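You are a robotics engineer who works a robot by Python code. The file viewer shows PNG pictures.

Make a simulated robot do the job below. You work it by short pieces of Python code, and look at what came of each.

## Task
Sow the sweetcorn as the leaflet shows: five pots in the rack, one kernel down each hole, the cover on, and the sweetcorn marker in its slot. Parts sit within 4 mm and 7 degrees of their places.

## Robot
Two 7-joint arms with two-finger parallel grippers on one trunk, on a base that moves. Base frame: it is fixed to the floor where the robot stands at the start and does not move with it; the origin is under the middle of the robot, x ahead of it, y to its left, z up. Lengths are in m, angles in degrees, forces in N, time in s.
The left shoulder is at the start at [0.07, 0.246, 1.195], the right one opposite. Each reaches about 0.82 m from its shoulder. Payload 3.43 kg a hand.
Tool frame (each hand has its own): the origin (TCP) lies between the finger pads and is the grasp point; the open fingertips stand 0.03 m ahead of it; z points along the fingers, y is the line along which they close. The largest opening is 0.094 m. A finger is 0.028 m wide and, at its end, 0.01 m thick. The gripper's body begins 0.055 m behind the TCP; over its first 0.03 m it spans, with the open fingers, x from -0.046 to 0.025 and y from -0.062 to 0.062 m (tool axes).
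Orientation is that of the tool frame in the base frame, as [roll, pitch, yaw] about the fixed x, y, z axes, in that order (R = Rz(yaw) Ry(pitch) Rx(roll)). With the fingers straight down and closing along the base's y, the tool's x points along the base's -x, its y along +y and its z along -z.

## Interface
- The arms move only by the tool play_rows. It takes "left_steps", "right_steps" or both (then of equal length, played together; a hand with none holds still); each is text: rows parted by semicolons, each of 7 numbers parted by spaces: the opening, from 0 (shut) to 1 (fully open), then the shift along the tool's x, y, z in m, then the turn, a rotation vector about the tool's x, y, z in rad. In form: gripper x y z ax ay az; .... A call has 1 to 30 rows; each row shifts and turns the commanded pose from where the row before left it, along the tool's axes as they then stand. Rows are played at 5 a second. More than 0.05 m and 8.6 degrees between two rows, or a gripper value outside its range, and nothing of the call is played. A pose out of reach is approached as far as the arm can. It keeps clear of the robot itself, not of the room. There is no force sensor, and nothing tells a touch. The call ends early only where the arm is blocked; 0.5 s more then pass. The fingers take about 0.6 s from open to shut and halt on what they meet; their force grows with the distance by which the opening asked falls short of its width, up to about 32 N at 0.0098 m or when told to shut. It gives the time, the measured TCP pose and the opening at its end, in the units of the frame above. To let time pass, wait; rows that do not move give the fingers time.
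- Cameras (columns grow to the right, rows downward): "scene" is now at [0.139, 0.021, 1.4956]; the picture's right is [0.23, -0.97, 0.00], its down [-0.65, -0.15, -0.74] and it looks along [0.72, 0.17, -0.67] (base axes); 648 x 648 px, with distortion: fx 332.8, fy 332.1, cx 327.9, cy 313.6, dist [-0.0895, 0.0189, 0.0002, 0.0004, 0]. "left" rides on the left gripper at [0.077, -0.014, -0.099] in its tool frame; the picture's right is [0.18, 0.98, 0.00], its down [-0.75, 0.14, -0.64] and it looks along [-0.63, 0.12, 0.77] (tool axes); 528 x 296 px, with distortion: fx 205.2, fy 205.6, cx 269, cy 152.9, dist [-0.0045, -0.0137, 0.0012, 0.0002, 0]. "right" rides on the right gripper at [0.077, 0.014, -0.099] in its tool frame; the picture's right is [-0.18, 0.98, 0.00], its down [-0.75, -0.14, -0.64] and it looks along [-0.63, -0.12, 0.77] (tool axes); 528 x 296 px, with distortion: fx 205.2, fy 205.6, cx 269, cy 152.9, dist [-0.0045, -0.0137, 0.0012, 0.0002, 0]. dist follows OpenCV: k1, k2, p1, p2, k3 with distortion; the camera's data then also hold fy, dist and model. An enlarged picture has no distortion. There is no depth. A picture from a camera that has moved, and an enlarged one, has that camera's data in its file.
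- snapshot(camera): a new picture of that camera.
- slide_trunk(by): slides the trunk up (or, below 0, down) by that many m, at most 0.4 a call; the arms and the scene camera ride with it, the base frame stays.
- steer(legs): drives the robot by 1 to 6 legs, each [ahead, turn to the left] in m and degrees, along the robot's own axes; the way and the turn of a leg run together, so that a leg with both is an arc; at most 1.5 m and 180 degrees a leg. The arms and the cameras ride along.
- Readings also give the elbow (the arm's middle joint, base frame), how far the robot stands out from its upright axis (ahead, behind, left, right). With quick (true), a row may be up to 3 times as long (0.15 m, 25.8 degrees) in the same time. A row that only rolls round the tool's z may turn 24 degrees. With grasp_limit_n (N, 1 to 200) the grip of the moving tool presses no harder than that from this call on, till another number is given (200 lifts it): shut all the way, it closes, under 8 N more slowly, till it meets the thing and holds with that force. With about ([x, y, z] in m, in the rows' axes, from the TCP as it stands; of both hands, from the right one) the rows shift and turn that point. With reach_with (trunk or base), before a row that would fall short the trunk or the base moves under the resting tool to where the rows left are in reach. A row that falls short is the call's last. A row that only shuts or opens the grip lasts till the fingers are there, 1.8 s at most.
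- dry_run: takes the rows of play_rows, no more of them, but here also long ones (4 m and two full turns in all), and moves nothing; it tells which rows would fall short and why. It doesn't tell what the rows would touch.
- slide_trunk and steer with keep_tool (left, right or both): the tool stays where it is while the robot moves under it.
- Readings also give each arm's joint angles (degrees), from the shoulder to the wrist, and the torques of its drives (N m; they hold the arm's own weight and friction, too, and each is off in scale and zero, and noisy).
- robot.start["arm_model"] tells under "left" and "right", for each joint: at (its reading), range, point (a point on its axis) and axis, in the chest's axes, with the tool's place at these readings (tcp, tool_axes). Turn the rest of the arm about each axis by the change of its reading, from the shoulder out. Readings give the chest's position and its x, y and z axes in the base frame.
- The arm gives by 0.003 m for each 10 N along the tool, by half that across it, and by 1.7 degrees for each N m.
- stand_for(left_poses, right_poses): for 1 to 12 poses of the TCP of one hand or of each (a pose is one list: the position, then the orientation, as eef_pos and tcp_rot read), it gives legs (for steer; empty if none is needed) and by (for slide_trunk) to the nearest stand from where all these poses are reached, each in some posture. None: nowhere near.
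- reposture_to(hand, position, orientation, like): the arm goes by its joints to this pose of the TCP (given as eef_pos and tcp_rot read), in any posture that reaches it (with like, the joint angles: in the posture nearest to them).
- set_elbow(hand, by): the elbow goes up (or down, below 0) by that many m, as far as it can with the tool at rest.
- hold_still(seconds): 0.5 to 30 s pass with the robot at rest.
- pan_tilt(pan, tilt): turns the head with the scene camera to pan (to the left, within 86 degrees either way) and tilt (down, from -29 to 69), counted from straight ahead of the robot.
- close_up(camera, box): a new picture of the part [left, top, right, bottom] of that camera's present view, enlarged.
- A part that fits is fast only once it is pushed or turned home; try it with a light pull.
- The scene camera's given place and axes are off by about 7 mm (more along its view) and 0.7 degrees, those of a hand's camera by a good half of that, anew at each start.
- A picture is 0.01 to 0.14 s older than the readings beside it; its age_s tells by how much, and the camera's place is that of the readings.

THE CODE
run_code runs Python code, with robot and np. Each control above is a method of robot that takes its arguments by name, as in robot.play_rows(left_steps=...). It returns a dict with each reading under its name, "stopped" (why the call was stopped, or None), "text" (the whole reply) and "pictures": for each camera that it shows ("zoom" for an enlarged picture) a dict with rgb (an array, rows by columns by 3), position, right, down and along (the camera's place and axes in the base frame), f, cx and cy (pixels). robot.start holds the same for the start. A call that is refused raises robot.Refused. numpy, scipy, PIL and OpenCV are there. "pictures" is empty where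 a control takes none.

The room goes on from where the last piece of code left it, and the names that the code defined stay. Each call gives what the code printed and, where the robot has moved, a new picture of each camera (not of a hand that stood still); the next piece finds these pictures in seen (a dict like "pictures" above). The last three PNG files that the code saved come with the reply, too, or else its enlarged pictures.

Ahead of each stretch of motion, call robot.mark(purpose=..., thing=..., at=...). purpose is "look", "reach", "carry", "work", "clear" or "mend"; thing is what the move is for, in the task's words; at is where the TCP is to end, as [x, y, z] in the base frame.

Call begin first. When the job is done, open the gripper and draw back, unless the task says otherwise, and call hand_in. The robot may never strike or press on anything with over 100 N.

Request:
begin()

```text
The code runs in /workdir/runs/start0.
time_s: 0.0
left_eef_pos: [0.5316, 0.296, 1.1682]
left_tcp_rot: [180.0, 0.0, 180.0]
left_opening: 0.0939
left_joint angles: [151.0, 33.5, 26.2, 87.6, -12.8, -94.5, 49.0]
left_joint torques: [14.9, -2.29, 4.19, -6.44, 0.0, 0.09, 0.05]
left_elbow: [0.2142, 0.3944, 1.4019]
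right_eef_pos: [0.3483, -0.0887, 1.1683]
right_tcp_rot: [-180.0, 0.0, 180.0]
right_opening: 0.0943
right_joint angles: [169.6, 21.0, 42.5, 121.5, -2.0, -79.2, 74.5]
right_joint torques: [5.23, 1.55, 2.46, -5.87, 0.08, 0.01, 0.04]
right_elbow: [0.1401, -0.3325, 1.4643]
trunk travel left (down, up): [-0.775, 0.065]
robot x, y, heading: [0.0015, 0.0034, 0.2]
stands out: [0.592, 0.272, 0.472, 0.404]
chest position: [0.0004, 0.001, 1.1956]
chest axes: [[1.0, 0.0, -0.0001], [0.0, 1.0, -0.0001], [0.0001, 0.0001, 1.0]]
head pan, tilt: [13.2, 42.2]
at 0 s; pictures: scene, right, left
```

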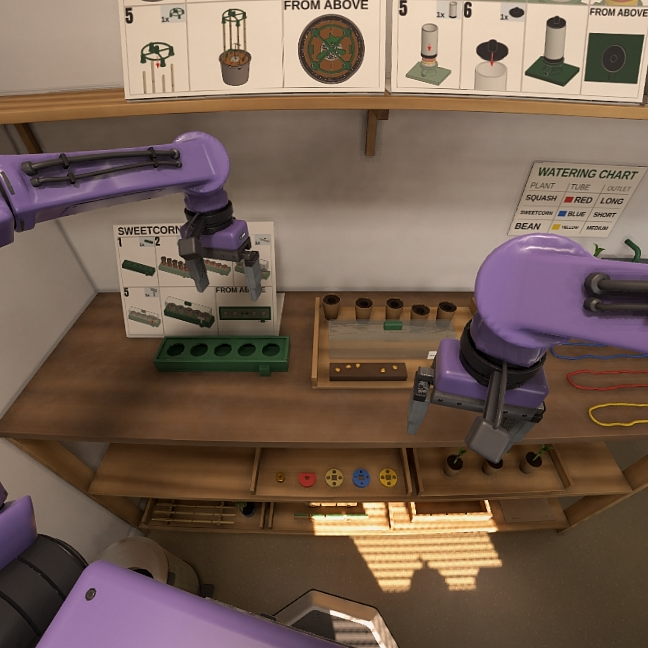

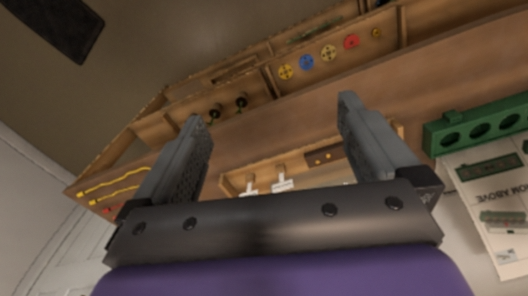

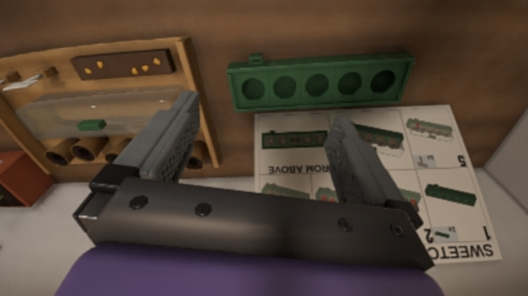

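```python
import numpy as np, cv2
from PIL import Image
print(robot.start.keys())
for k,v in robot.start['pictures'].items():
    print(k,{a:(b if a!='rgb' else b.shape) for a,b in v.items()})
print(robot.start['arm_model'])
r=robot.close_up(camera='scene',box=[105,215,295,385]); 
z1=r['pictures']['zoom']; print({a:(b if a!='rgb' else b.shape) for a,b in z1.items()})
r=robot.close_up(camera='scene',box=[305,270,485,400])
z2=r['pictures']['zoom']
r=robot.close_up(camera='left',box=[240,90,510,280])
```

```text
dict_keys(['stopped', 'text', 'time_s', 'left_eef_pos', 'left_tcp_rot', 'left_opening', 'left_joint angles', 'left_joint torques', 'left_elbow', 'right_eef_pos', 'right_tcp_rot', 'right_opening', 'right_joint angles', 'right_joint torques', 'right_elbow', 'trunk travel left (down, up)', 'robot x, y, heading', 'stands out', 'chest position', 'chest axes', 'head pan, tilt', 'pictures', 'arm_model'])
scene {'position': array([0.139 , 0.021 , 1.4956]), 'right': array([ 0.2279, -0.9737,  0.    ]), 'down': array([-0.6536, -0.1531, -0.7412]), 'along': array([ 0.7217,  0.1689, -0.6713]), 'f': 332.8, 'cx': 327.9, 'cy': 313.6, 'fy': 332.1, 'dist': array([-0.0895,  0.0189,  0.0002,  0.0004,  0.    ]), 'model': 'radial', 'age_s': 0.095, 'rgb': (648, 648, 3)}
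right {'position': array([ 0.2709, -0.0736,  1.2668]), 'right': array([0.1837, 0.983 , 0.0019]), 'down': array([ 0.7535, -0.1421,  0.6419]), 'along': array([ 0.6312, -0.1165, -0.7668]), 'f': 205.2, 'cx': 269.0, 'cy': 152.9, 'fy': 205.6, 'dist': array([-0.0045, -0.0137,  0.0012,  0.0002,  0.    ]), 'model': 'radial', 'age_s': 0.098, 'rgb': (296, 528, 3)}
left {'position': array([0.4554, 0.2838, 1.268 ]), 'right': array([-1.845e-01,  9.828e-01, -7.000e-04]), 'down': array([0.7535, 0.1419, 0.6419]), 'along': array([ 0.631 ,  0.1179, -0.7668]), 'f': 205.2, 'cx': 269.0, 'cy': 152.9, 'fy': 205.6, 'dist': array([-0.0045, -0.0137,  0.0012,  0.0002,  0.    ]), 'model': 'radial', 'age_s': 0.078, 'rgb': (296, 528, 3)}
{'left': {'at': [151.04, 33.47, 26.2, 87.57, -12.79, -94.55, 49.02], 'range': [[-66.0, 170.0], [-23.0, 147.0], [-147.0, 147.0], [2.0, 144.0], [-164.0, 164.0], [-164.0, 164.0], [-172.0, 172.0]], 'point': [[0.0699, 0.177, 0.0001], [0.0699, 0.2462, 0.0001], [0.1049, 0.2941, 0.0635], [0.2136, 0.3949, 0.2049], [0.3228, 0.3748, 0.2064], [0.5319, 0.2964, 0.1632], [0.5319, 0.2965, 0.1082]], 'axis': [[0.0, -1.0, -0.0001], [-0.875, 0.0, 0.4841], [-0.4039, -0.5514, -0.73], [0.1468, 0.7485, -0.6466], [-0.9193, 0.3446, 0.1903], [-0.6537, -0.5683, 0.4997], [-0.0005, -0.0003, 1.0]], 'slides': [False, False, False, False, False, False, False], 'tcp': [0.532, 0.2965, -0.0268], 'tool_axes': [[-1.0, -0.0004, -0.0005], [-0.0004, 1.0, 0.0002], [0.0005, 0.0003, -1.0]]}, 'right': {'at': [169.6, 21.03, 42.5, 121.52, -2.04, -79.25, 74.46], 'range': [[-66.0, 170.0], [-23.0, 147.0], [-147.0, 147.0], [2.0, 144.0], [-164.0, 164.0], [-164.0, 164.0], [-172.0, 172.0]], 'point': [[0.0699, -0.1772, 0.0001], [0.0699, -0.2464, 0.0001], [0.0845, -0.2776, 0.0798], [0.1414, -0.3316, 0.269], [0.2183, -0.2533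, 0.2521], [0.3474, -0.0884, 0.1634], [0.3474, -0.0884, 0.1084]], 'axis': [[0.0, -1.0, -0.0001], [0.9836, 0.0, -0.1804], [0.1684, -0.359, 0.918], [-0.6168, 0.6881, 0.3822], [0.5674, 0.7252, -0.39], [0.8344, -0.232, -0.5], [0.0002, -0.0001, -1.0]], 'slides': [False, False, False, False, False, False, False], 'tcp': [0.3474, -0.0884, -0.0266], 'tool_axes': [[-1.0, 0.0, -0.0002], [0.0, 1.0, -0.0001], [0.0002, -0.0001, -1.0]]}}
{'position': array([0.139 , 0.021 , 1.4956]), 'right': array([ 0.2279, -0.9737,  0.    ]), 'down': array([-0.6536, -0.1531, -0.7412]), 'along': array([ 0.7217,  0.1689, -0.6713]), 'f': 1072.7, 'cx': 754.0, 'cy': 370.5, 'age_s': 0.095, 'rgb': (648, 648, 3)}
at 0 s; pictures: 002_zoom.png, 003_zoom.png, 004_zoom.png
```

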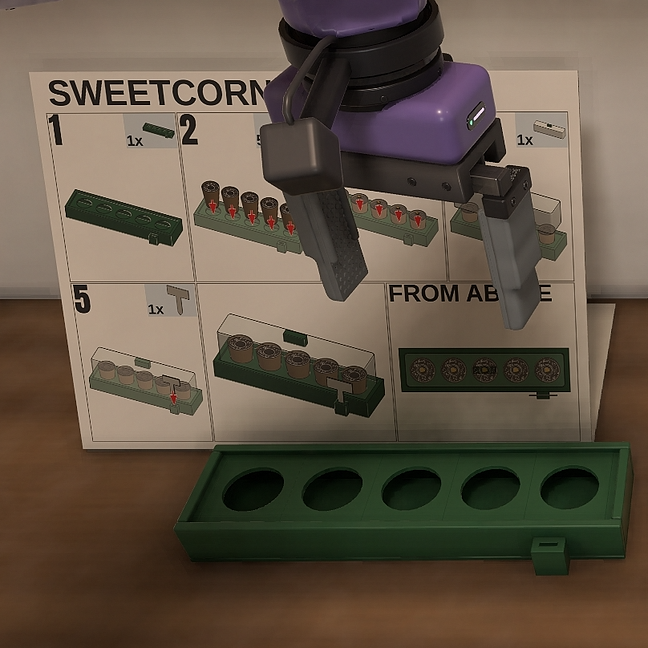

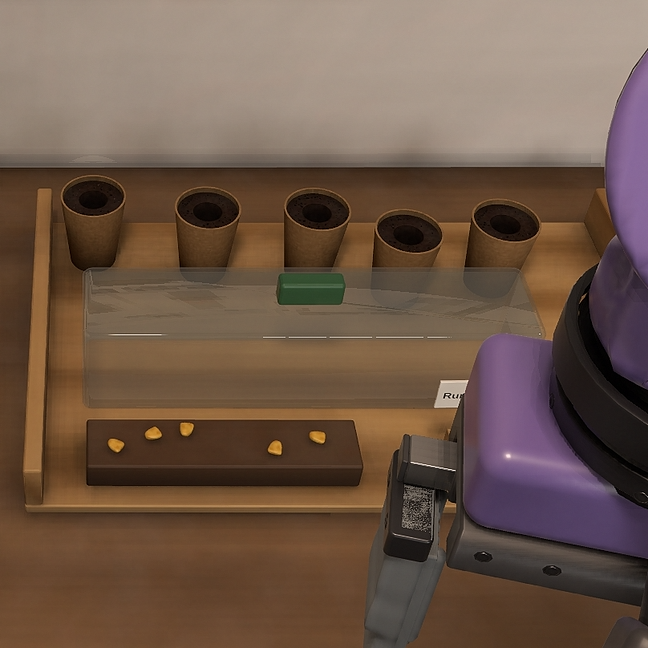

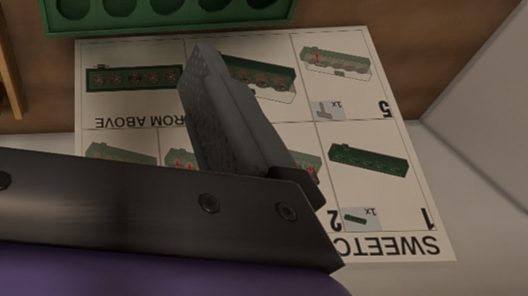

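```python
import numpy as np, cv2
from scipy.spatial.transform import Rotation as Rot
def ray(p,u,v):
    if 'dist' in p and p.get('dist') is not None:
        K=np.array([[p['f'],0,p['cx']],[0,p.get('fy',p['f']),p['cy']],[0,0,1.]])
        x,y=cv2.undistortPoints(np.array([[[u,v]]],float),K,np.array(p['dist'],float))[0,0]
    else:
        x=(u-p['cx'])/p['f']; y=(v-p['cy'])/p.get('fy',p['f'])
    d=np.array(p['along'])+x*np.array(p['right'])+y*np.array(p['down'])
    return np.array(p['position'],float), d/np.linalg.norm(d)
def onz(p,u,v,z):
    o,d=ray(p,u,v); return o+d*(z-o[2])/d[2]
def proj(p,P):
    q=np.array(P,float)-p['position']
    x,y,z=q@p['right'],q@p['down'],q@p['along']
    x/=z;y/=z
    if 'dist' in p and p.get('dist') is not None:
        k1,k2,p1,p2,k3=p['dist']; r2=x*x+y*y; s=1+k1*r2+k2*r2*r2+k3*r2**3
        x,y=x*s+2*p1*x*y+p2*(r2+2*x*x), y*s+p1*(r2+2*y*y)+2*p2*x*y
    return np.array([p['cx']+p['f']*x,p['cy']+p.get('fy',p['f'])*y])
def tri(*obs):
    A=np.zeros((3,3));b=np.zeros(3); rs=[]
    for p,u,v in obs:
        o,d=ray(p,u,v); M=np.eye(3)-np.outer(d,d); A+=M;b+=M@o; rs.append((o,M))
    P=np.linalg.solve(A,b)
    return P,[round(float(np.linalg.norm(M@(P-o))),4) for o,M in rs]
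np.set_printoptions(precision=4,suppress=True)
S0=robot.start['pictures']
def zoom(cam,box):
    return robot.close_up(camera=cam,box=[int(b) for b in box])['pictures']['zoom']
z3=zoom('left',[0,20,230,180])
z4=zoom('right',[200,130,360,220])
z5=zoom('left',[215,35,425,150])
```

```text
at 0 s; pictures: 005_zoom.png, 006_zoom.png, 007_zoom.png
```

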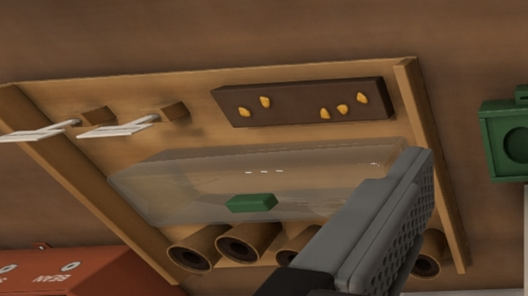

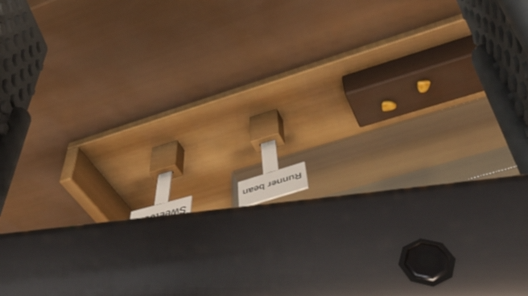

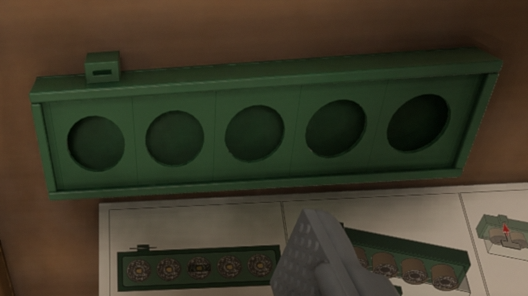

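```python
for a,b in zip([(253,490),(332,490),(411,489),(490,488),(570,488)],[(419,123),(336,128),(255,133),(175,138),(96,143)]):
    print('hole',*tri((z1,*a),(z5,*b)))
print('slot',*tri((z1,549,543),(z5,102,72)))
for a,b in zip([(116,445),(153,433),(187,429),(275,447),(317,437)],[(362,98),(342,109),(325,113),(264,102),(244,111)]):
    print('kern',*tri((z2,*a),(z3,*b)))
print('kern',*tri((z2,275,447),(z4,423,87)),*tri((z2,317,437),(z4,389,106)))
print('pot5',*tri((z2,505,220),(z3,189,259)))
print('pot4',*tri((z2,408,232),(z3,238,250)))
print('knob',*tri((z2,310,281),(z3,250,204)))
print('tray corner',*tri((z2,25,509),(z3,415,57)))
print('rack near corner',*tri((z1,627,522),(z5,31,94)), *tri((z1,175,524),(z5,502,62)))
print('rack far corner',*tri((z1,629,443),(z5,49,198)), *tri((z1,216,445),(z5,465,176)))
print('rack bottom near',*tri((z1,626,558),(z5,35,77)), *tri((z1,190,561),(z5,476,47)))
za=zoom('scene',[110,225,200,315]); zb=zoom('scene',[195,255,285,345]); zc=zoom('scene',[120,280,220,345])
```

```text
hole [0.5485 0.4884 0.9262] [0.0078, 0.0078]
hole [0.5668 0.4404 0.9159] [0.0079, 0.0079]
hole [0.585  0.3894 0.9074] [0.0078, 0.0078]
hole [0.6027 0.3355 0.9009] [0.0074, 0.0074]
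hole [0.6202 0.2792 0.895 ] [0.0068, 0.0068]
slot [0.5679 0.2758 0.896 ] [0.0069, 0.0069]
kern [0.5995 0.1086 0.8949] [0.0045, 0.0045]
kern [0.6142 0.0867 0.896 ] [0.0039, 0.0039]
kern [0.6236 0.0662 0.8937] [0.0044, 0.0044]
kern [0.621  0.0082 0.8967] [0.0031, 0.0031]
kern [ 0.6358 -0.0173  0.8954] [0.0034, 0.0034]
kern [0.6255 0.0084 0.8889] [0.0045, 0.0045] [ 0.6415 -0.0172  0.8873] [0.0044, 0.0044]
pot5 [ 0.8413 -0.1337  0.9311] [0.0024, 0.0024]
pot4 [ 0.814  -0.065   0.9291] [0.0024, 0.0024]
knob [0.7121 0.0017 0.9583] [0.004, 0.004]
tray corner [0.5554 0.1583 0.8711] [0.0044, 0.0044]
rack near corner [0.5932 0.2274 0.8993] [0.0091, 0.0091] [0.5009 0.5101 0.9398] [0.0065, 0.0065]
rack far corner [0.6729 0.2489 0.8965] [0.0059, 0.0059] [0.5705 0.5268 0.943 ] [0.0088, 0.0088]
rack bottom near [0.5892 0.2272 0.8664] [0.0061, 0.0061] [0.502  0.5178 0.8959] [0.007, 0.007]
at 0 s; pictures: 008_zoom.png, 009_zoom.png, 010_zoom.png
```

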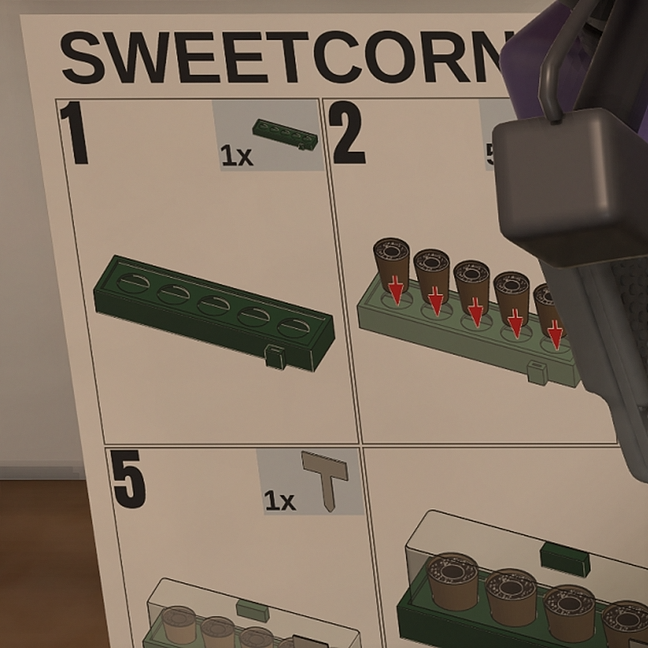

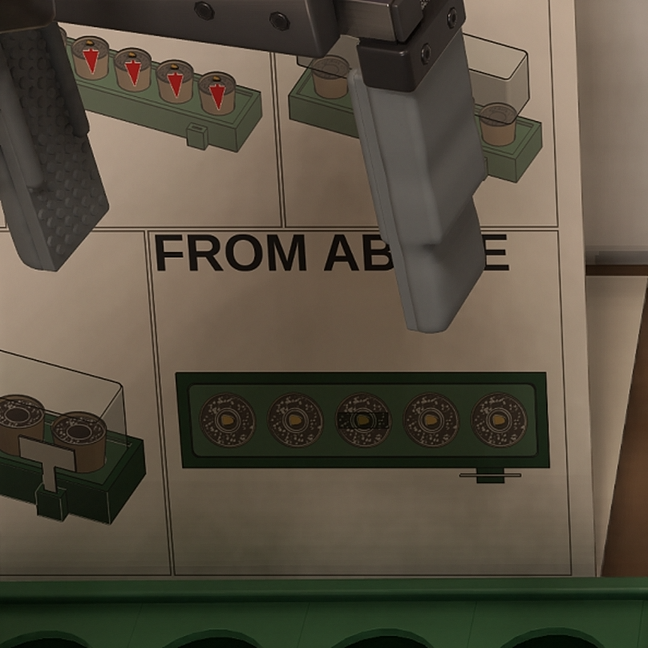

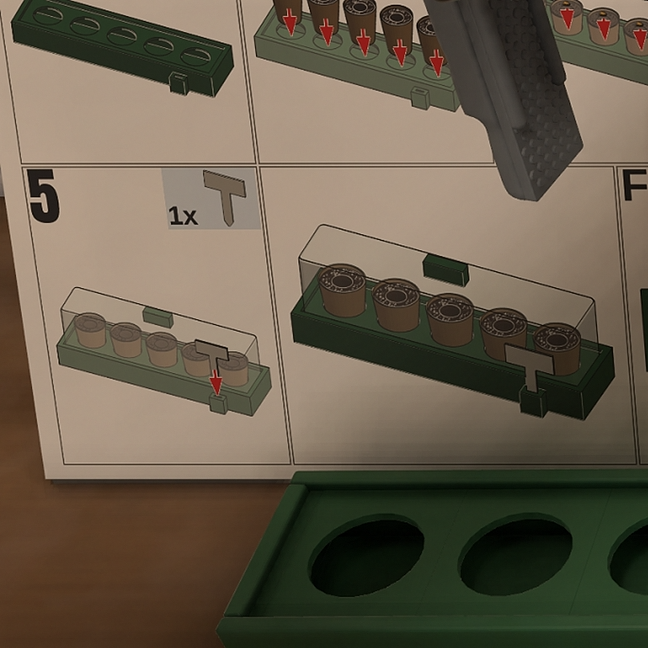

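```python
sc=S0['scene']
for z in (0.86,):
    e=[onz(sc,u,v,z) for u,v in [(3,432),(200,440),(400,441),(640,428)]]
    print('edge',np.array(e))
    print('back',onz(sc,100,293,z),onz(sc,300,292,z))
print('holes scene');
for a in [(253,490),(332,490),(411,489),(490,488),(570,488)]: print(onz(z1,*a,0.892))
print('holes left')
for b in [(419,123),(336,128),(255,133),(175,138),(96,143)]: print(onz(z5,*b,0.892))
print('pots')
for a in [(93,194),(208,206),(317,207),(408,230),(505,220)]: print(onz(z2,*a,0.93))
print('markers',onz(z4,266,128,0.885),onz(z4,166,158,0.885))
print('base front',[onz(sc,312,590,z) for z in (0.15,0.25,0.35)],[onz(sc,378,607,z) for z in (0.15,0.25,0.35)])
zd=zoom('scene',[200,480,460,648])
ze=zoom('scene',[0,260,330,590])
```

```text
edge [[ 0.2874  0.7815  0.86  ]
 [ 0.388   0.3474  0.86  ]
 [ 0.4811 -0.0487  0.86  ]
 [ 0.6146 -0.5678  0.86  ]]
back [0.7521 0.9132 0.86  ] [0.8992 0.2868 0.86  ]
holes scene
[0.5733 0.5067 0.892 ]
[0.5868 0.4493 0.892 ]
[0.6011 0.3923 0.892 ]
[0.6155 0.3352 0.892 ]
[0.6291 0.277  0.892 ]
holes left
[0.556  0.5183 0.892 ]
[0.571  0.4591 0.892 ]
[0.5859 0.4006 0.892 ]
[0.6008 0.3421 0.892 ]
[0.6158 0.2836 0.892 ]
pots
[0.8065 0.1679 0.93  ]
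[0.8124 0.0811 0.93  ]
[0.8298 0.0016 0.93  ]
[ 0.8188 -0.0653  0.93  ]
[ 0.8465 -0.1347  0.93  ]
markers [ 0.6439 -0.1117  0.885 ] [ 0.6627 -0.1975  0.885 ]
base front [array([0.2735, 0.1056, 0.15  ]), array([0.2635, 0.0993, 0.25  ]), array([0.2535, 0.093 , 0.35  ])] [array([ 0.2766, -0.1088,  0.15  ]), array([ 0.2664, -0.0992,  0.25  ]), array([ 0.2562, -0.0895,  0.35  ])]
at 0 s; pictures: 011_zoom.png, 012_zoom.png
```

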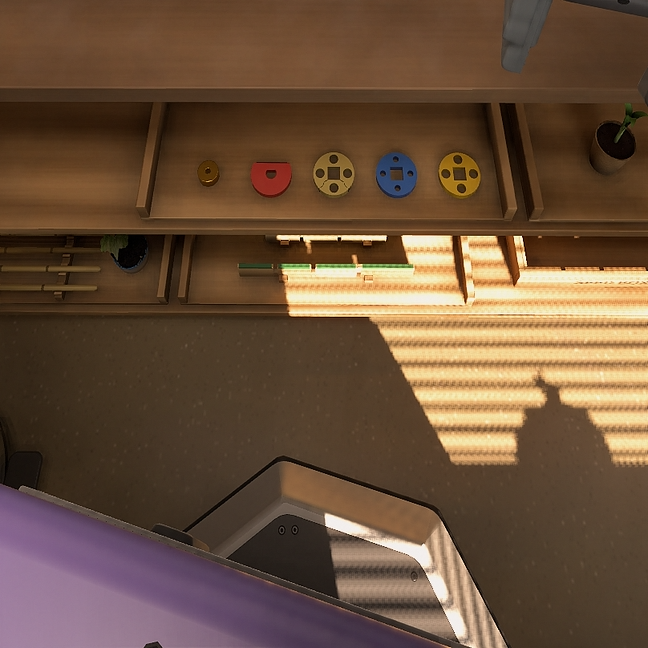

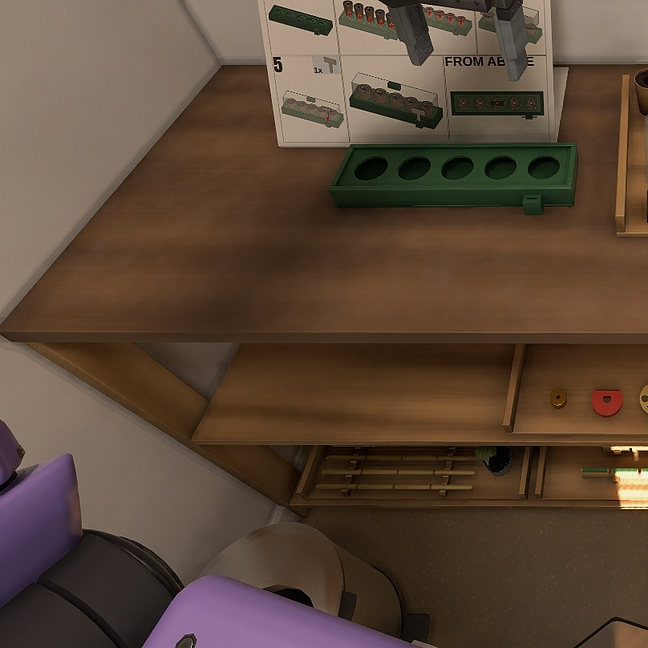

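```python
th=np.radians(13.6); N=np.array([np.cos(th),np.sin(th),0]); L=np.array([-np.sin(th),np.cos(th),0]); Z=np.array([0,0,1.])
def B(P): P=np.array(P); return np.array([P@N,P@L,P[2]])
def W(d,l,z): return d*N+l*L+z*Z
def ond(p,u,v,dd):
    o,d=ray(p,u,v); return o+d*(dd-o@N)/(d@N)
print('bracket bottom on wall',B(ond(sc,370,155,0.935)))
for dd in (0.7,0.75,0.8,0.85,0.94): print('shelf front top',B(ond(sc,375,100,dd)),B(ond(sc,375,109,dd)),'back',B(ond(sc,60,90,dd)))
print('leaflet base',B(onz(z1,84,449,0.86)),'top',[B(ond(z1,30,71,dd)) for dd in (0.75,0.78,0.8,0.83)],[B(ond(z1,579,70,dd)) for dd in (0.75,0.78,0.8,0.83)])
print('low shelf',[B(onz(sc,300,534,z)) for z in (0.05,0.15,0.25)])
zf=zoom('scene',[0,40,160,200]); zg=zoom('scene',[320,60,440,180])
def Rtool(yaw_deg):  # fingers down, tool x at this heading
    a=np.radians(yaw_deg); x=np.array([np.cos(a),np.sin(a),0]); z=np.array([0,0,-1.]); return np.column_stack([x,np.cross(z,x),z])
def eul(R): return Rot.from_matrix(R).as_euler('xyz',degrees=True)
for yaw in (103.6,-76.4):
    poses=[list(W(*p))+list(eul(Rtool(yaw))) for p in [(0.79,-0.33,0.93),(0.79,-0.33,1.05),(0.823,-0.026,0.93),(0.676,0.358,0.93),(0.676,0.358,1.05),(0.61,-0.04,0.92),(0.6,-0.348,0.95)]]
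    r=robot.stand_for(left_poses=[[float(x) for x in p] for p in poses]); print(yaw,r['text'] if r else r)
```

```text
bracket bottom on wall [ 0.935  -0.1143  1.2653]
shelf front top [ 0.7    -0.0856  1.4128] [ 0.7    -0.0866  1.4007] back [0.7    0.3809 1.4393]
shelf front top [ 0.75   -0.0922  1.4055] [ 0.75   -0.0932  1.3923] back [0.75   0.416  1.4343]
shelf front top [ 0.8    -0.0987  1.3981] [ 0.8    -0.0999  1.3838] back [0.8    0.4511 1.4292]
shelf front top [ 0.85   -0.1053  1.3907] [ 0.85   -0.1065  1.3753] back [0.85   0.4862 1.4242]
shelf front top [ 0.94   -0.117   1.3774] [ 0.94   -0.1185  1.3601] back [0.94   0.5494 1.4152]
leaflet base [0.7504 0.5303 0.86  ] top [array([0.75  , 0.4242, 1.1922]), array([0.78  , 0.4456, 1.1773]), array([0.8   , 0.4599, 1.1674]), array([0.83  , 0.4814, 1.1524])] [array([0.75  , 0.0901, 1.1916]), array([0.78  , 0.0952, 1.1767]), array([0.8   , 0.0985, 1.1667]), array([0.83  , 0.1036, 1.1518])]
low shelf [array([0.4803, 0.0919, 0.05  ]), array([0.4568, 0.0847, 0.15  ]), array([0.4333, 0.0775, 0.25  ])]
103.6 legs: [[0.0, -26.6], [0.1677, 0.0], [0.0, -3.4]]
by: 0.0
-76.4 legs: [[0.0, -26.6], [0.1677, 0.0], [0.0, -3.4]]
by: 0.0
at 0 s; pictures: scene, 013_zoom.png, 014_zoom.png
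```

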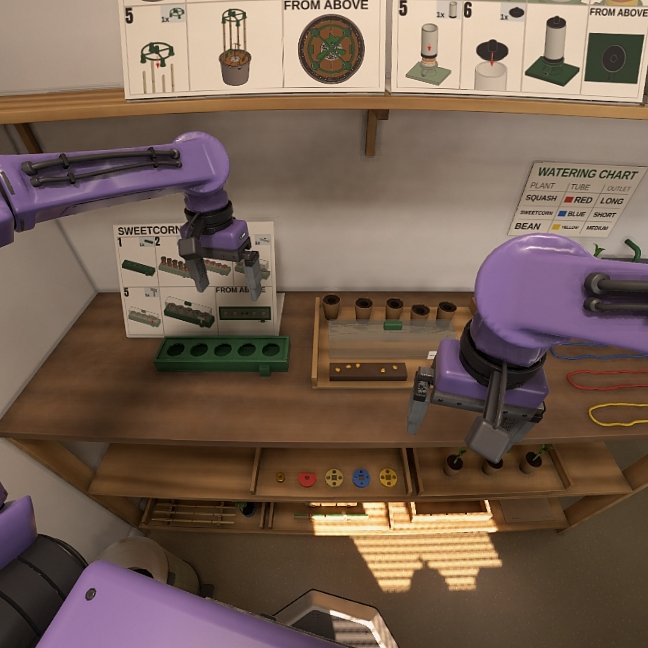

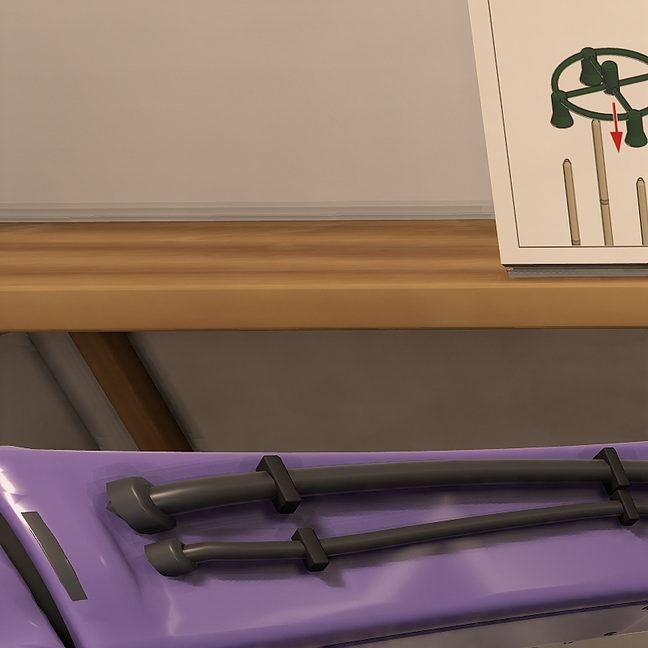

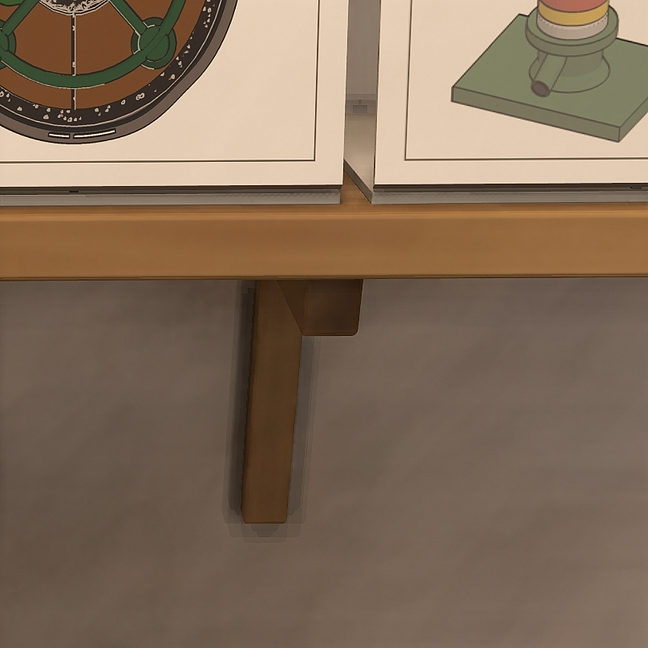

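```python
for z in (0.2,0.3):
    print([onz(zd,u,v,z)[:2] for u,v in [(185,528),(280,457),(438,507),(508,646)]])
print('low shelf front edge on floor', B(onz(zd,300,318,0.0)),B(onz(zd,300,318,0.08)),B(onz(zd,300,318,0.2)))
print('leg foot',B(onz(ze,300,519,0.0)))
AM=robot.start['arm_model']['left']
def fk(q):
    T=np.eye(4); pts=[]
    for i in range(7):
        a=np.array(AM['axis'][i]); a/=np.linalg.norm(a); p=np.array(AM['point'][i])
        pts.append(T[:3,:3]@p+T[:3,3])
        R=Rot.from_rotvec(a*np.radians(q[i]-AM['at'][i])).as_matrix()
        M=np.eye(4); M[:3,:3]=R; M[:3,3]=p-R@p; T=T@M
    return T[:3,:3]@np.array(AM['tcp'])+T[:3,3], T[:3,:3]@np.array(AM['tool_axes']).T, pts
from scipy.optimize import least_squares
def ik(p,R,q0):
    lo,hi=np.array(AM['range']).T
    def f(q):
        pp,RR,_=fk(q); return np.r_[(pp-p)*1000,Rot.from_matrix(RR@R.T).as_rotvec()*300,(q-q0)*0.01]
    s=least_squares(f,np.clip(q0,lo+1,hi-1),bounds=(lo,hi)); return s.x,np.linalg.norm(s.fun[:6])
bx,by,bh=0.156,-0.09,-30
Rb=Rot.from_euler('z',bh,degrees=True).as_matrix(); c=np.array([bx,by,1.1956])
q=np.array(AM['at'])
for name,p,yaw in [('keep',(0.586,0.163,1.168),180),('pot1',(0.823,-0.026,0.94),110),('hole5',(0.676,0.121,0.95),104),('hole1',(0.676,0.358,0.95),104),('pot5',(0.79,-0.33,0.94),104),('kern',(0.61,-0.04,0.92),104),('knob',(0.69,-0.166,0.97),104),('mark',(0.6,-0.348,0.96),104),('slot',(0.617,0.134,0.97),104)]:
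    q,e=ik(Rb.T@(W(*p)-c),Rb.T@Rtool(yaw),q); print(name,np.round(q),round(e,2),B(Rb@fk(q)[2][3]+c))
```

```text
[array([0.1808, 0.2001]), array([0.2711, 0.1039]), array([ 0.2705, -0.1006]), array([ 0.1736, -0.1912])]
[array([0.1776, 0.1863]), array([0.2609, 0.0975]), array([ 0.2604, -0.0912]), array([ 0.1709, -0.1748])]
low shelf front edge on floor [0.4855 0.017  0.    ] [0.467  0.0154 0.08  ] [0.4393 0.0131 0.2   ]
leg foot [0.4753 0.7198 0.    ]
keep [  88.  147.  122.  129.   -8. -147.   76.] 0.01 [0.3088 0.2929 1.22  ]
pot1 [ 67.  89. 103.  92. -62. -96.  -8.] 0.0 [0.5745 0.192  1.1888]
hole5 [ 73. 130.  89. 124. -64. -85. -28.] 0.0 [0.4039 0.288  1.2439]
hole1 [ 84. 139.  81.  90. -58. -92. -68.] 0.0 [0.3538 0.2965 1.2115]
pot5 [ 91.  41.  77.  66. -56. -94.   6.] 0.0 [ 0.6387 -0.0369  1.1929]
kern [ 85. 111.  76. 139. -76. -91.  11.] 0.0 [0.4898 0.2617 1.1952]
knob [  93.   80.   81.  116.  -61. -102.   21.] 0.0 [0.6004 0.1557 1.1948]
mark [ 92.  45.  80. 103. -61. -98.  43.] 0.0 [ 0.6409 -0.0183  1.1987]
slot [  95.  145.   81.  135.  -63. -108.  -22.] 0.0 [0.3223 0.2945 1.1706]
at 0 s; pictures: none, as the robot has not moved
```

```python
lo,hi=np.array(AM['range']).T
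def ikm(p,R,q0):
    mid=(lo+hi)/2; half=(hi-lo)/2
    def f(q):
        pp,RR,_=fk(q); return np.r_[(pp-p)*1000,Rot.from_matrix(RR@R.T).as_rotvec()*300,((q-mid)/half)**3*0.5]
    s=least_squares(f,np.clip(q0,lo+1,hi-1),bounds=(lo,hi)); return s.x,np.linalg.norm(s.fun[:6])
P=[('keep',(0.586,0.163,1.168),180),('pot1',(0.823,-0.026,0.94),110),('hole5',(0.676,0.121,0.95),104),('hole1',(0.676,0.358,0.95),104),('pot5',(0.79,-0.33,0.94),104),('kern',(0.61,-0.04,0.92),104),('knob',(0.69,-0.166,0.97),104),('mark',(0.6,-0.348,0.96),104),('slot',(0.617,0.134,0.97),104)]
for d0,l0,bh in [(0.13,-0.124,-30),(0.135,-0.16,-15),(0.135,-0.19,-10),(0.12,-0.13,-22)]:
    c=W(d0,l0,1.1956); Rb=Rot.from_euler('z',bh,degrees=True).as_matrix()
    print('stand',c,bh,'shoulder',B(c+Rb@np.array([0.07,0.246,0])))
    q=np.array(AM['at'])
    for name,p,yaw in P:
        q,e=ikm(Rb.T@(W(*p)-c),Rb.T@Rtool(yaw),q); print('  ',name,np.round(q),round(e,2),B(Rb@fk(q)[2][3]+c), round(np.min(np.minimum(q-lo,hi-q))))
```

```text
stand [ 0.1555 -0.09    1.1956] -30 shoulder [0.3503 0.0059 1.1956]
   keep [  88.  147.  122.  129.   -9. -147.   76.] 0.0 [0.3085 0.293  1.2207] 0
   pot1 [104.  89.  66.  92. -61. -95.  -9.] 0.0 [0.5747 0.1915 1.1916] 52
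   hole5 [ 74. 130.  88. 124. -64. -86. -28.] 0.0 [0.4029 0.289  1.2394] 17
   hole1 [ 30. 134.  85.  90. -22. -56. -98.] 0.0 [0.4422 0.2365 1.348 ] 13
   pot5 [107.  34.  46.  66. -39. -79.  -4.] 0.0 [ 0.6284 -0.061   1.2495] 57
   kern [ 85. 111.  76. 139. -76. -91.  11.] 0.0 [0.4895 0.2617 1.1947] 5
   knob [109.  79.  63. 116. -60. -98.  20.] 0.0 [0.6007 0.1539 1.2092] 28
   mark [111.  39.  58. 103. -55. -81.  34.] 0.0 [ 0.6298 -0.0345  1.2665] 41
   slot [ 71. 144.  90. 135. -63. -85. -31.] 0.0 [0.3379 0.2887 1.2643] 3
stand [ 0.1688 -0.1238  1.1956] -15 shoulder [0.3142 0.0225 1.1956]
   keep [  78.  126.  127.  124.  -16. -138.   71.] 0.0 [0.3055 0.3093 1.2454] 20
   pot1 [109.  63.  53.  81. -53. -85. -17.] 0.0 [0.5656 0.1657 1.2285] 61
   hole5 [ 92. 108.  79. 117. -64. -99. -21.] 0.0 [0.3971 0.3016 1.1883] 27
   hole1 [ 79. 117.  86.  86. -57. -91. -66.] 0.0 [0.3521 0.3107 1.2143] 30
   pot5 [ 97.  14.  58.  47. -38. -87.  -8.] 0.0 [ 0.5876 -0.0756  1.2138] 37
   kern [101.  89.  62. 131. -73. -92.  10.] 0.0 [0.482  0.2604 1.1883] 13
   knob [112.  56.  58. 107. -56. -88.  11.] 0.0 [0.5764 0.1371 1.2493] 37
   mark [107.  22.  62.  94. -51. -81.  27.] 0.0 [ 0.5914 -0.0327  1.2652] 45
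   slot [ 84. 120.  87. 129. -62. -99. -22.] 0.0 [0.3365 0.3127 1.2058] 15
stand [ 0.1759 -0.1529  1.1956] -10 shoulder [0.2976 0.0074 1.1956]
   keep [  76.  119.  128.  120.  -17. -139.   69.] 0.0 [0.2989 0.2947 1.2439] 19
   pot1 [109.  55.  50.  75. -49. -83. -23.] 0.0 [0.5526 0.1418 1.2369] 61
   hole5 [ 97. 102.  75. 112. -64. -99. -24.] 0.0 [0.3863 0.2846 1.1847] 32
   hole1 [ 89. 109.  82.  79. -58. -97. -66.] 0.0 [0.3508 0.2938 1.1932] 38
   pot5 [ 95.  10.  62.  44. -40. -89. -10.] 0.0 [ 0.5733 -0.0851  1.2061] 33
   kern [103.  85.  61. 128. -72. -91.   5.] 0.0 [0.4603 0.2489 1.1928] 16
   knob [112.  52.  58. 104. -55. -86.   6.] 0.0 [0.5564 0.1271 1.2548] 40
   mark [107.  20.  63.  94. -52. -82.  25.] 0.0 [ 0.5778 -0.0328  1.2635] 43
   slot [  88.  114.   85.  124.  -62. -101.  -24.] 0.0 [0.3258 0.2973 1.1956] 20
stand [ 0.1472 -0.0981  1.1956] -22 shoulder [0.3201 0.0293 1.1956]
   keep [  81.  133.  125.  126.  -14. -139.   74.] 0.0 [0.3109 0.3167 1.242 ] 14
   pot1 [108.  71.  56.  82. -56. -88. -14.] 0.0 [0.5701 0.1772 1.2165] 62
   hole5 [ 86. 115.  83. 119. -64. -96. -21.] 0.0 [0.4036 0.3083 1.1986] 25
   hole1 [ 67. 125.  88.  89. -52. -82. -69.] 0.0 [0.3621 0.3124 1.2498] 22
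   pot5 [ 99.  19.  52.  48. -34. -85.  -9.] 0.0 [ 0.5901 -0.0762  1.2214] 42
   kern [149.  11. -19. 132.   5. -18. -72.] 0.0 [ 0.495  -0.0135  1.4243] 12
   knob [112.  63.  59. 107. -57. -91.  14.] 0.0 [0.5847 0.1431 1.2382] 37
   mark [109.  27.  59.  93. -51. -80.  28.] 0.0 [ 0.5948 -0.0337  1.2681] 50
   slot [ 81. 127.  89. 131. -62. -96. -22.] 0.0 [0.3431 0.3186 1.22  ] 13
at 0 s; pictures: none, as the robot has not moved
```

```python
from scipy.spatial.transform import Slerp
class St: pass
st=St(); st.p=np.array(robot.start['left_eef_pos']); st.R=Rot.from_euler('xyz',robot.start['left_tcp_rot'],degrees=True).as_matrix(); st.g=1.0
LOG=[]
def meas(r): return np.array(r['left_eef_pos']), Rot.from_euler('xyz',r['left_tcp_rot'],degrees=True).as_matrix()
def path(pts,rad=0.04):
    pts=[np.array(p,float) for p in pts]; out=[pts[0]]
    for i in range(1,len(pts)-1):
        a,b,c=pts[i-1],pts[i],pts[i+1]; la=np.linalg.norm(b-a); lc=np.linalg.norm(c-b)
        ri=rad[i-1] if hasattr(rad,'__len__') else rad
        ra=min(ri,la*(1 if i==1 else .5)); rc=min(ri,lc*(1 if i==len(pts)-2 else .5))
        s=b+(a-b)/la*ra; e=b+(c-b)/lc*rc
        for t in np.linspace(0,1,15): out.append((1-t)**2*s+2*t*(1-t)*b+t*t*e)
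    out.append(pts[-1]); out=np.array(out)
    s=np.r_[0,np.cumsum(np.linalg.norm(np.diff(out,axis=0),axis=1))]
    return out,s
def plan(pts,R=None,g=None,step=0.04,rad=0.04,n=None,rspan=(0,1),gspan=(0,1),ramp=2.0):
    R=st.R if R is None else R; g=st.g if g is None else g
    P,s=path([st.p]+list(pts),rad); Ltot=s[-1]
    ang=np.degrees(np.linalg.norm(Rot.from_matrix(st.R.T@R).as_rotvec()))
    if n is None: n=int(np.ceil(max(Ltot/step,ang/7.0/(rspan[1]-rspan[0]))+ramp-0.5)); n=max(n,2)
    w=np.array([min(1,(i+.5)/ramp,(n-i-.5)/ramp) for i in range(n)]); u=np.cumsum(w)/w.sum()
    sl=Slerp([0,1],Rot.from_matrix([st.R,R])); poses=[]
    for x in u:
        p=np.array([np.interp(x*Ltot,s,P[:,k]) for k in range(3)])
        fr=float(np.clip((x-rspan[0])/(rspan[1]-rspan[0]),0,1)); fg=float(np.clip((x-gspan[0])/(gspan[1]-gspan[0]),0,1))
        poses.append((p,sl(fr).as_matrix(),st.g+(g-st.g)*fg))
    return poses
def rows(poses):
    p0,R0=st.p,st.R; out=[]
    for p,R,g in poses:
        d=R0.T@(p-p0); rv=Rot.from_matrix(R0.T@R).as_rotvec()
        out.append(' '.join(['%.4f'%np.clip(g,0,1)]+['%.5f'%x for x in np.r_[d,rv]])); p0,R0=p,R
    return '; '.join(out)
def play(poses,show=True,**kw):
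    r=robot.play_rows(left_steps=rows(poses),**kw)
    st.p,st.R,st.g=poses[-1]; st.r=r
    mp,mR=meas(r)
    LOG.append((st.p.copy(),st.R.copy(),mp,mR))
    if show: print('t',r['time_s'],'stop',r['stopped'],'cmd',B(st.p),'err mm',(B(mp)-B(st.p))*1000,'rot err',np.degrees(Rot.from_matrix(mR@st.R.T).as_rotvec()).round(2),'open',r['left_opening'],'q',r['left_joint angles'],'elbow',B(r['left_elbow']))
    return r
def dry(poses): 
    r=robot.dry_run(left_steps=rows(poses)); print(r['text'])
tgt=np.array([0.50,0.33,1.06])
ps=plan([tgt],Rtool(104+18),g=0.75)
print(len(ps)); dry(ps)
robot.mark(purpose='reach',thing='pots',at=[float(x) for x in tgt])
r=play(ps); print(r['text'])
V0=r['pictures']
```

```text
10
every row is in reach
t 2.5 stop None cmd [0.5636 0.2032 1.06  ] err mm [ 0.7979  0.3214 -0.5   ] rot err [-0.05  0.08  0.  ] open 0.0708 q [141.5, 53.5, 33.3, 101.4, -37.8, -89.0, -2.0] elbow [0.31   0.4068 1.3226]
time_s: 2.5
left_eef_pos: [0.5007, 0.3305, 1.0595]
left_tcp_rot: [-179.9, 0.0, 122.0]
left_opening: 0.0708
left_joint angles: [141.5, 53.5, 33.3, 101.4, -37.8, -89.0, -2.0]
left_joint torques: [14.23, -3.68, 6.4, -3.99, -0.07, 0.11, 0.09]
left_elbow: [0.2057, 0.4683, 1.3226]
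right_eef_pos: [0.3485, -0.0886, 1.1681]
right_tcp_rot: [-180.0, 0.0, 180.0]
right_opening: 0.0943
right_joint angles: [169.5, 21.0, 42.5, 121.6, -2.2, -79.1, 74.4]
right_joint torques: [5.17, 1.07, 2.46, -5.82, 0.09, -0.02, 0.04]
right_elbow: [0.141, -0.3323, 1.4646]
left joints allow a turn about the tool's z of: [180.0, -240.0]
trunk travel left (down, up): [-0.775, 0.065]
robot x, y, heading: [0.0015, 0.0034, 0.2]
stands out: [0.561, 0.272, 0.549, 0.404]
chest position: [0.0004, 0.0004, 1.1952]
chest axes: [[1.0, 0.0, -0.0001], [0.0, 1.0, -0.0001], [0.0001, 0.0001, 1.0]]
head pan, tilt: [13.2, 42.2]
at 2 s; pictures: scene, left
```

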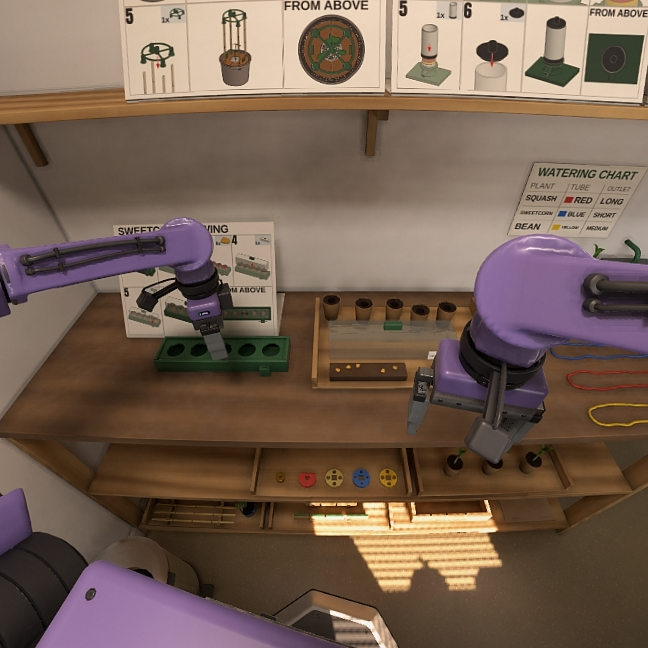

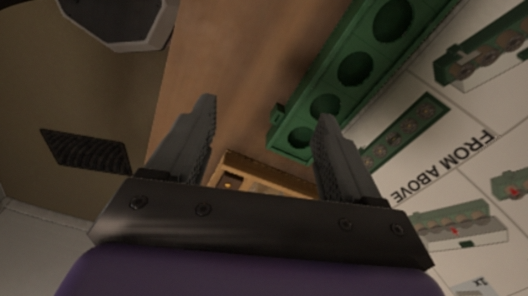

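```python
A_rack=zoom('scene',[150,280,295,425])
A_hand=zoom('left',[250,0,460,170])
A_leaf=zoom('scene',[195,215,290,310])
print(A_hand['rgb'].shape, A_hand['f'])
```

```text
(296, 528, 3) 343.9
at 2 s; pictures: 021_zoom.png, 022_zoom.png, 023_zoom.png
```

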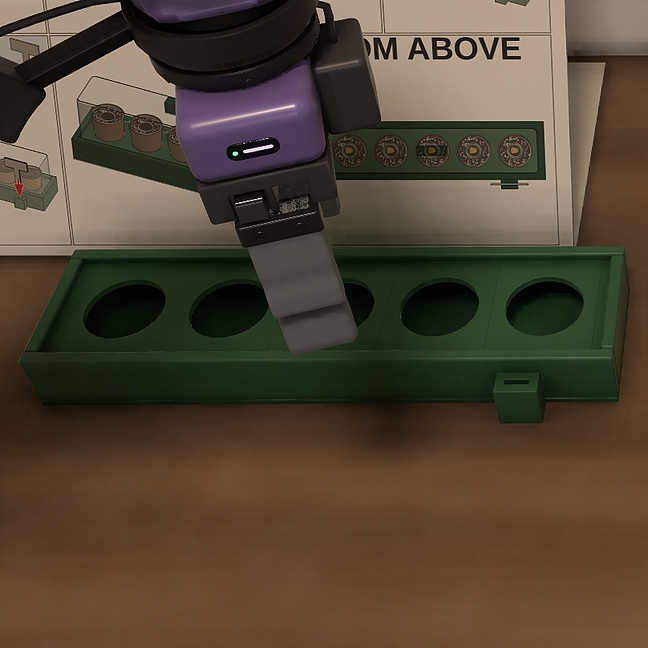

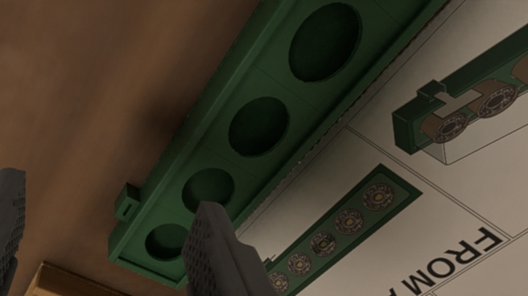

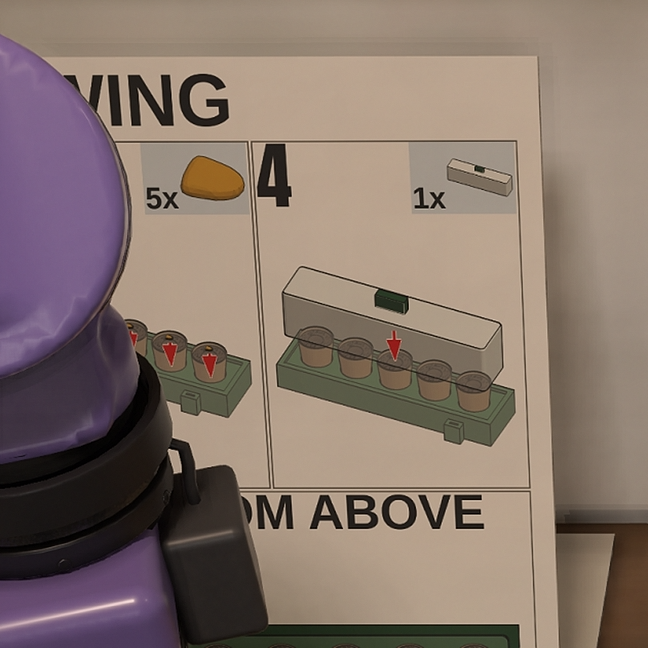

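```python
robot.mark(purpose='reach',thing='pots',at=[0.742,0.041,1.06])
r=robot.steer(legs=[[0,-36.5],[0.2,0],[0,18.5]]); print(r['text'])
r=robot.pan_tilt(pan=40,tilt=52); print(r['text'])
st.p,st.R=meas(r); st.r=r
V1=r['pictures']; print(V1.keys(),B(st.p))
```

```text
time_s: 7.3
left_eef_pos: [0.74, 0.0432, 1.0598]
left_tcp_rot: [-179.9, 0.0, 104.3]
left_opening: 0.0708
left_joint angles: [141.6, 53.4, 33.1, 101.4, -37.7, -88.9, -2.1]
left_joint torques: [14.16, -3.92, 6.96, -4.14, 0.08, 0.08, 0.05]
left_elbow: [0.5003, 0.2642, 1.3282]
right_eef_pos: [0.4661, -0.3084, 1.1687]
right_tcp_rot: [-180.0, -0.1, 162.2]
right_opening: 0.0943
right_joint angles: [169.6, 21.0, 42.4, 121.6, -2.1, -79.1, 74.4]
right_joint torques: [5.37, 1.35, 2.45, -5.86, 0.1, -0.02, 0.04]
right_elbow: [0.1964, -0.4755, 1.4649]
trunk travel left (down, up): [-0.776, 0.064]
robot x, y, heading: [0.1621, -0.118, -17.7]
stands out: [0.561, 0.272, 0.549, 0.403]
chest position: [0.1611, -0.1184, 1.1951]
chest axes: [[0.9521, -0.3059, -0.0002], [0.3059, 0.9521, -0.0005], [0.0003, 0.0004, 1.0]]
head pan, tilt: [13.2, 42.2]
time_s: 8.7
left_eef_pos: [0.7399, 0.0428, 1.06]
left_tcp_rot: [-179.9, 0.0, 104.3]
left_opening: 0.0708
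left_joint angles: [141.6, 53.4, 33.1, 101.4, -37.7, -88.9, -2.1]
left_joint torques: [13.98, -4.37, 6.29, -4.44, 0.01, 0.14, 0.08]
left_elbow: [0.5017, 0.2677, 1.3259]
right_eef_pos: [0.466, -0.3088, 1.1687]
right_tcp_rot: [-180.0, -0.1, 162.2]
right_opening: 0.0943
right_joint angles: [169.6, 21.0, 42.4, 121.5, -2.1, -79.2, 74.4]
right_joint torques: [5.33, 1.43, 2.42, -5.85, 0.09, -0.01, 0.04]
right_elbow: [0.1964, -0.4755, 1.4649]
trunk travel left (down, up): [-0.776, 0.064]
robot x, y, heading: [0.1621, -0.118, -17.7]
stands out: [0.561, 0.272, 0.548, 0.404]
chest position: [0.161, -0.1189, 1.1951]
chest axes: [[0.9521, -0.3058, -0.0002], [0.3058, 0.9521, -0.0001], [0.0002, 0.0, 1.0]]
head pan, tilt: [40.1, 52.1]
dict_keys([]) [ 0.7292 -0.1324  1.06  ]
at 9 s; pictures: scene, right, left
```

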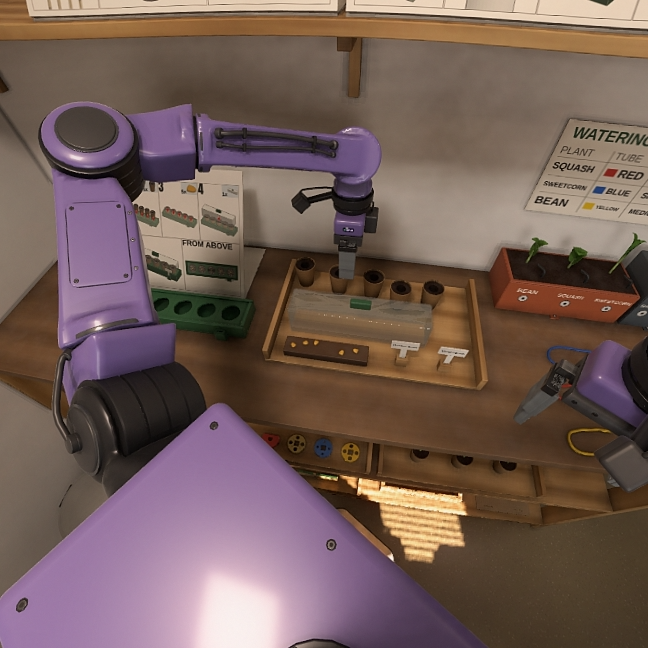

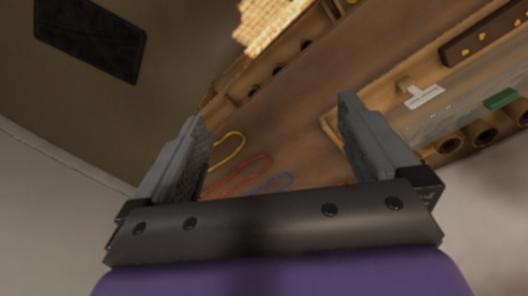

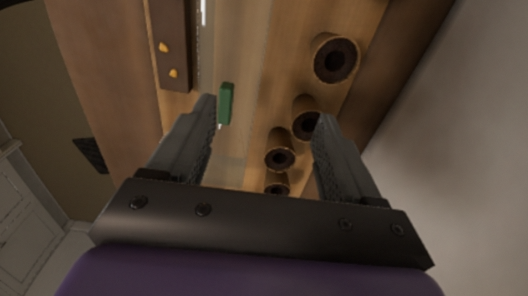

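```python
import time
def hires(cam,box,k=4):
    # stitch enlarged pictures to one undistorted picture, k times the camera's own
    Wd,Ht=(648,648) if cam=='scene' else (528,296)
    bw,bh=Wd/k,Ht/k; l,t,rr,b=box
    nx=max(1,int(np.ceil((rr-l-bw)/(bw*0.88)))+1); ny=max(1,int(np.ceil((b-t-bh)/(bh*0.88)))+1)
    xs=np.linspace(l,rr-bw,nx) if nx>1 else [np.clip((l+rr-bw)/2,0,Wd-bw)]; ys=np.linspace(t,b-bh,ny) if ny>1 else [np.clip((t+b-bh)/2,0,Ht-bh)]
    tiles=[zoom(cam,[round(x),round(y),round(x+bw),round(y+bh)]) for y in ys for x in xs]
    f=float(np.mean([z['f'] for z in tiles]))
    x0=min(-z['cx']/z['f'] for z in tiles); x1=max((Wd-z['cx'])/z['f'] for z in tiles)
    y0=min(-z['cy']/z['f'] for z in tiles); y1=max((Ht-z['cy'])/z['f'] for z in tiles)
    w,h=int((x1-x0)*f),int((y1-y0)*f); cx,cy=-x0*f,-y0*f
    acc=np.zeros((h,w,3),np.float32); ws=np.zeros((h,w),np.float32)
    wt=np.outer(np.minimum(np.arange(Ht)+1,Ht-np.arange(Ht)).clip(0,20),np.minimum(np.arange(Wd)+1,Wd-np.arange(Wd)).clip(0,20)).astype(np.float32)
    for z in tiles:
        s=f/z['f']; M=np.array([[s,0,cx-s*z['cx']],[0,s,cy-s*z['cy']]])
        ww=cv2.warpAffine(wt,M,(w,h)); acc+=cv2.warpAffine(z['rgb'].astype(np.float32),M,(w,h),flags=cv2.INTER_CUBIC,borderMode=cv2.BORDER_REPLICATE)*ww[...,None]; ws+=ww
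    img=(acc/np.maximum(ws,1e-6)[...,None]).clip(0,255).astype(np.uint8)
    o={a:np.mean([z[a] for z in tiles],axis=0) for a in ('position','right','down','along')}
    o.update(f=f,cx=cx,cy=cy,rgb=img,cam=cam,tcp=meas(st.r),cmd=(st.p.copy(),st.R.copy()),spread=np.ptp([z['position'] for z in tiles],axis=0))
    return o
def show(img,name,gain=1.0,gamma=1.0):
    a=(255*np.clip(img.astype(np.float32)/255*gain,0,1)**gamma).astype(np.uint8); Image.fromarray(a).save(name)
t0=time.time()
H1=hires('left',[140,0,400,205],4); S1=hires('scene',[255,240,495,400],5); R1=hires('right',[380,0,528,170],4)
print(time.time()-t0,H1['rgb'].shape,S1['rgb'].shape,R1['rgb'].shape,H1['spread'])
show(H1['rgb'],'H1.png',1.2,0.8); show(S1['rgb'],'S1.png',1.1,0.85); show(R1['rgb'],'R1.png',1.2,0.8)
```

```text
11.445788860321045 (821, 1057, 3) (807, 1196, 3) (672, 643, 3) [0. 0. 0.]
at 9 s; pictures: H1.png, S1.png, R1.png
```

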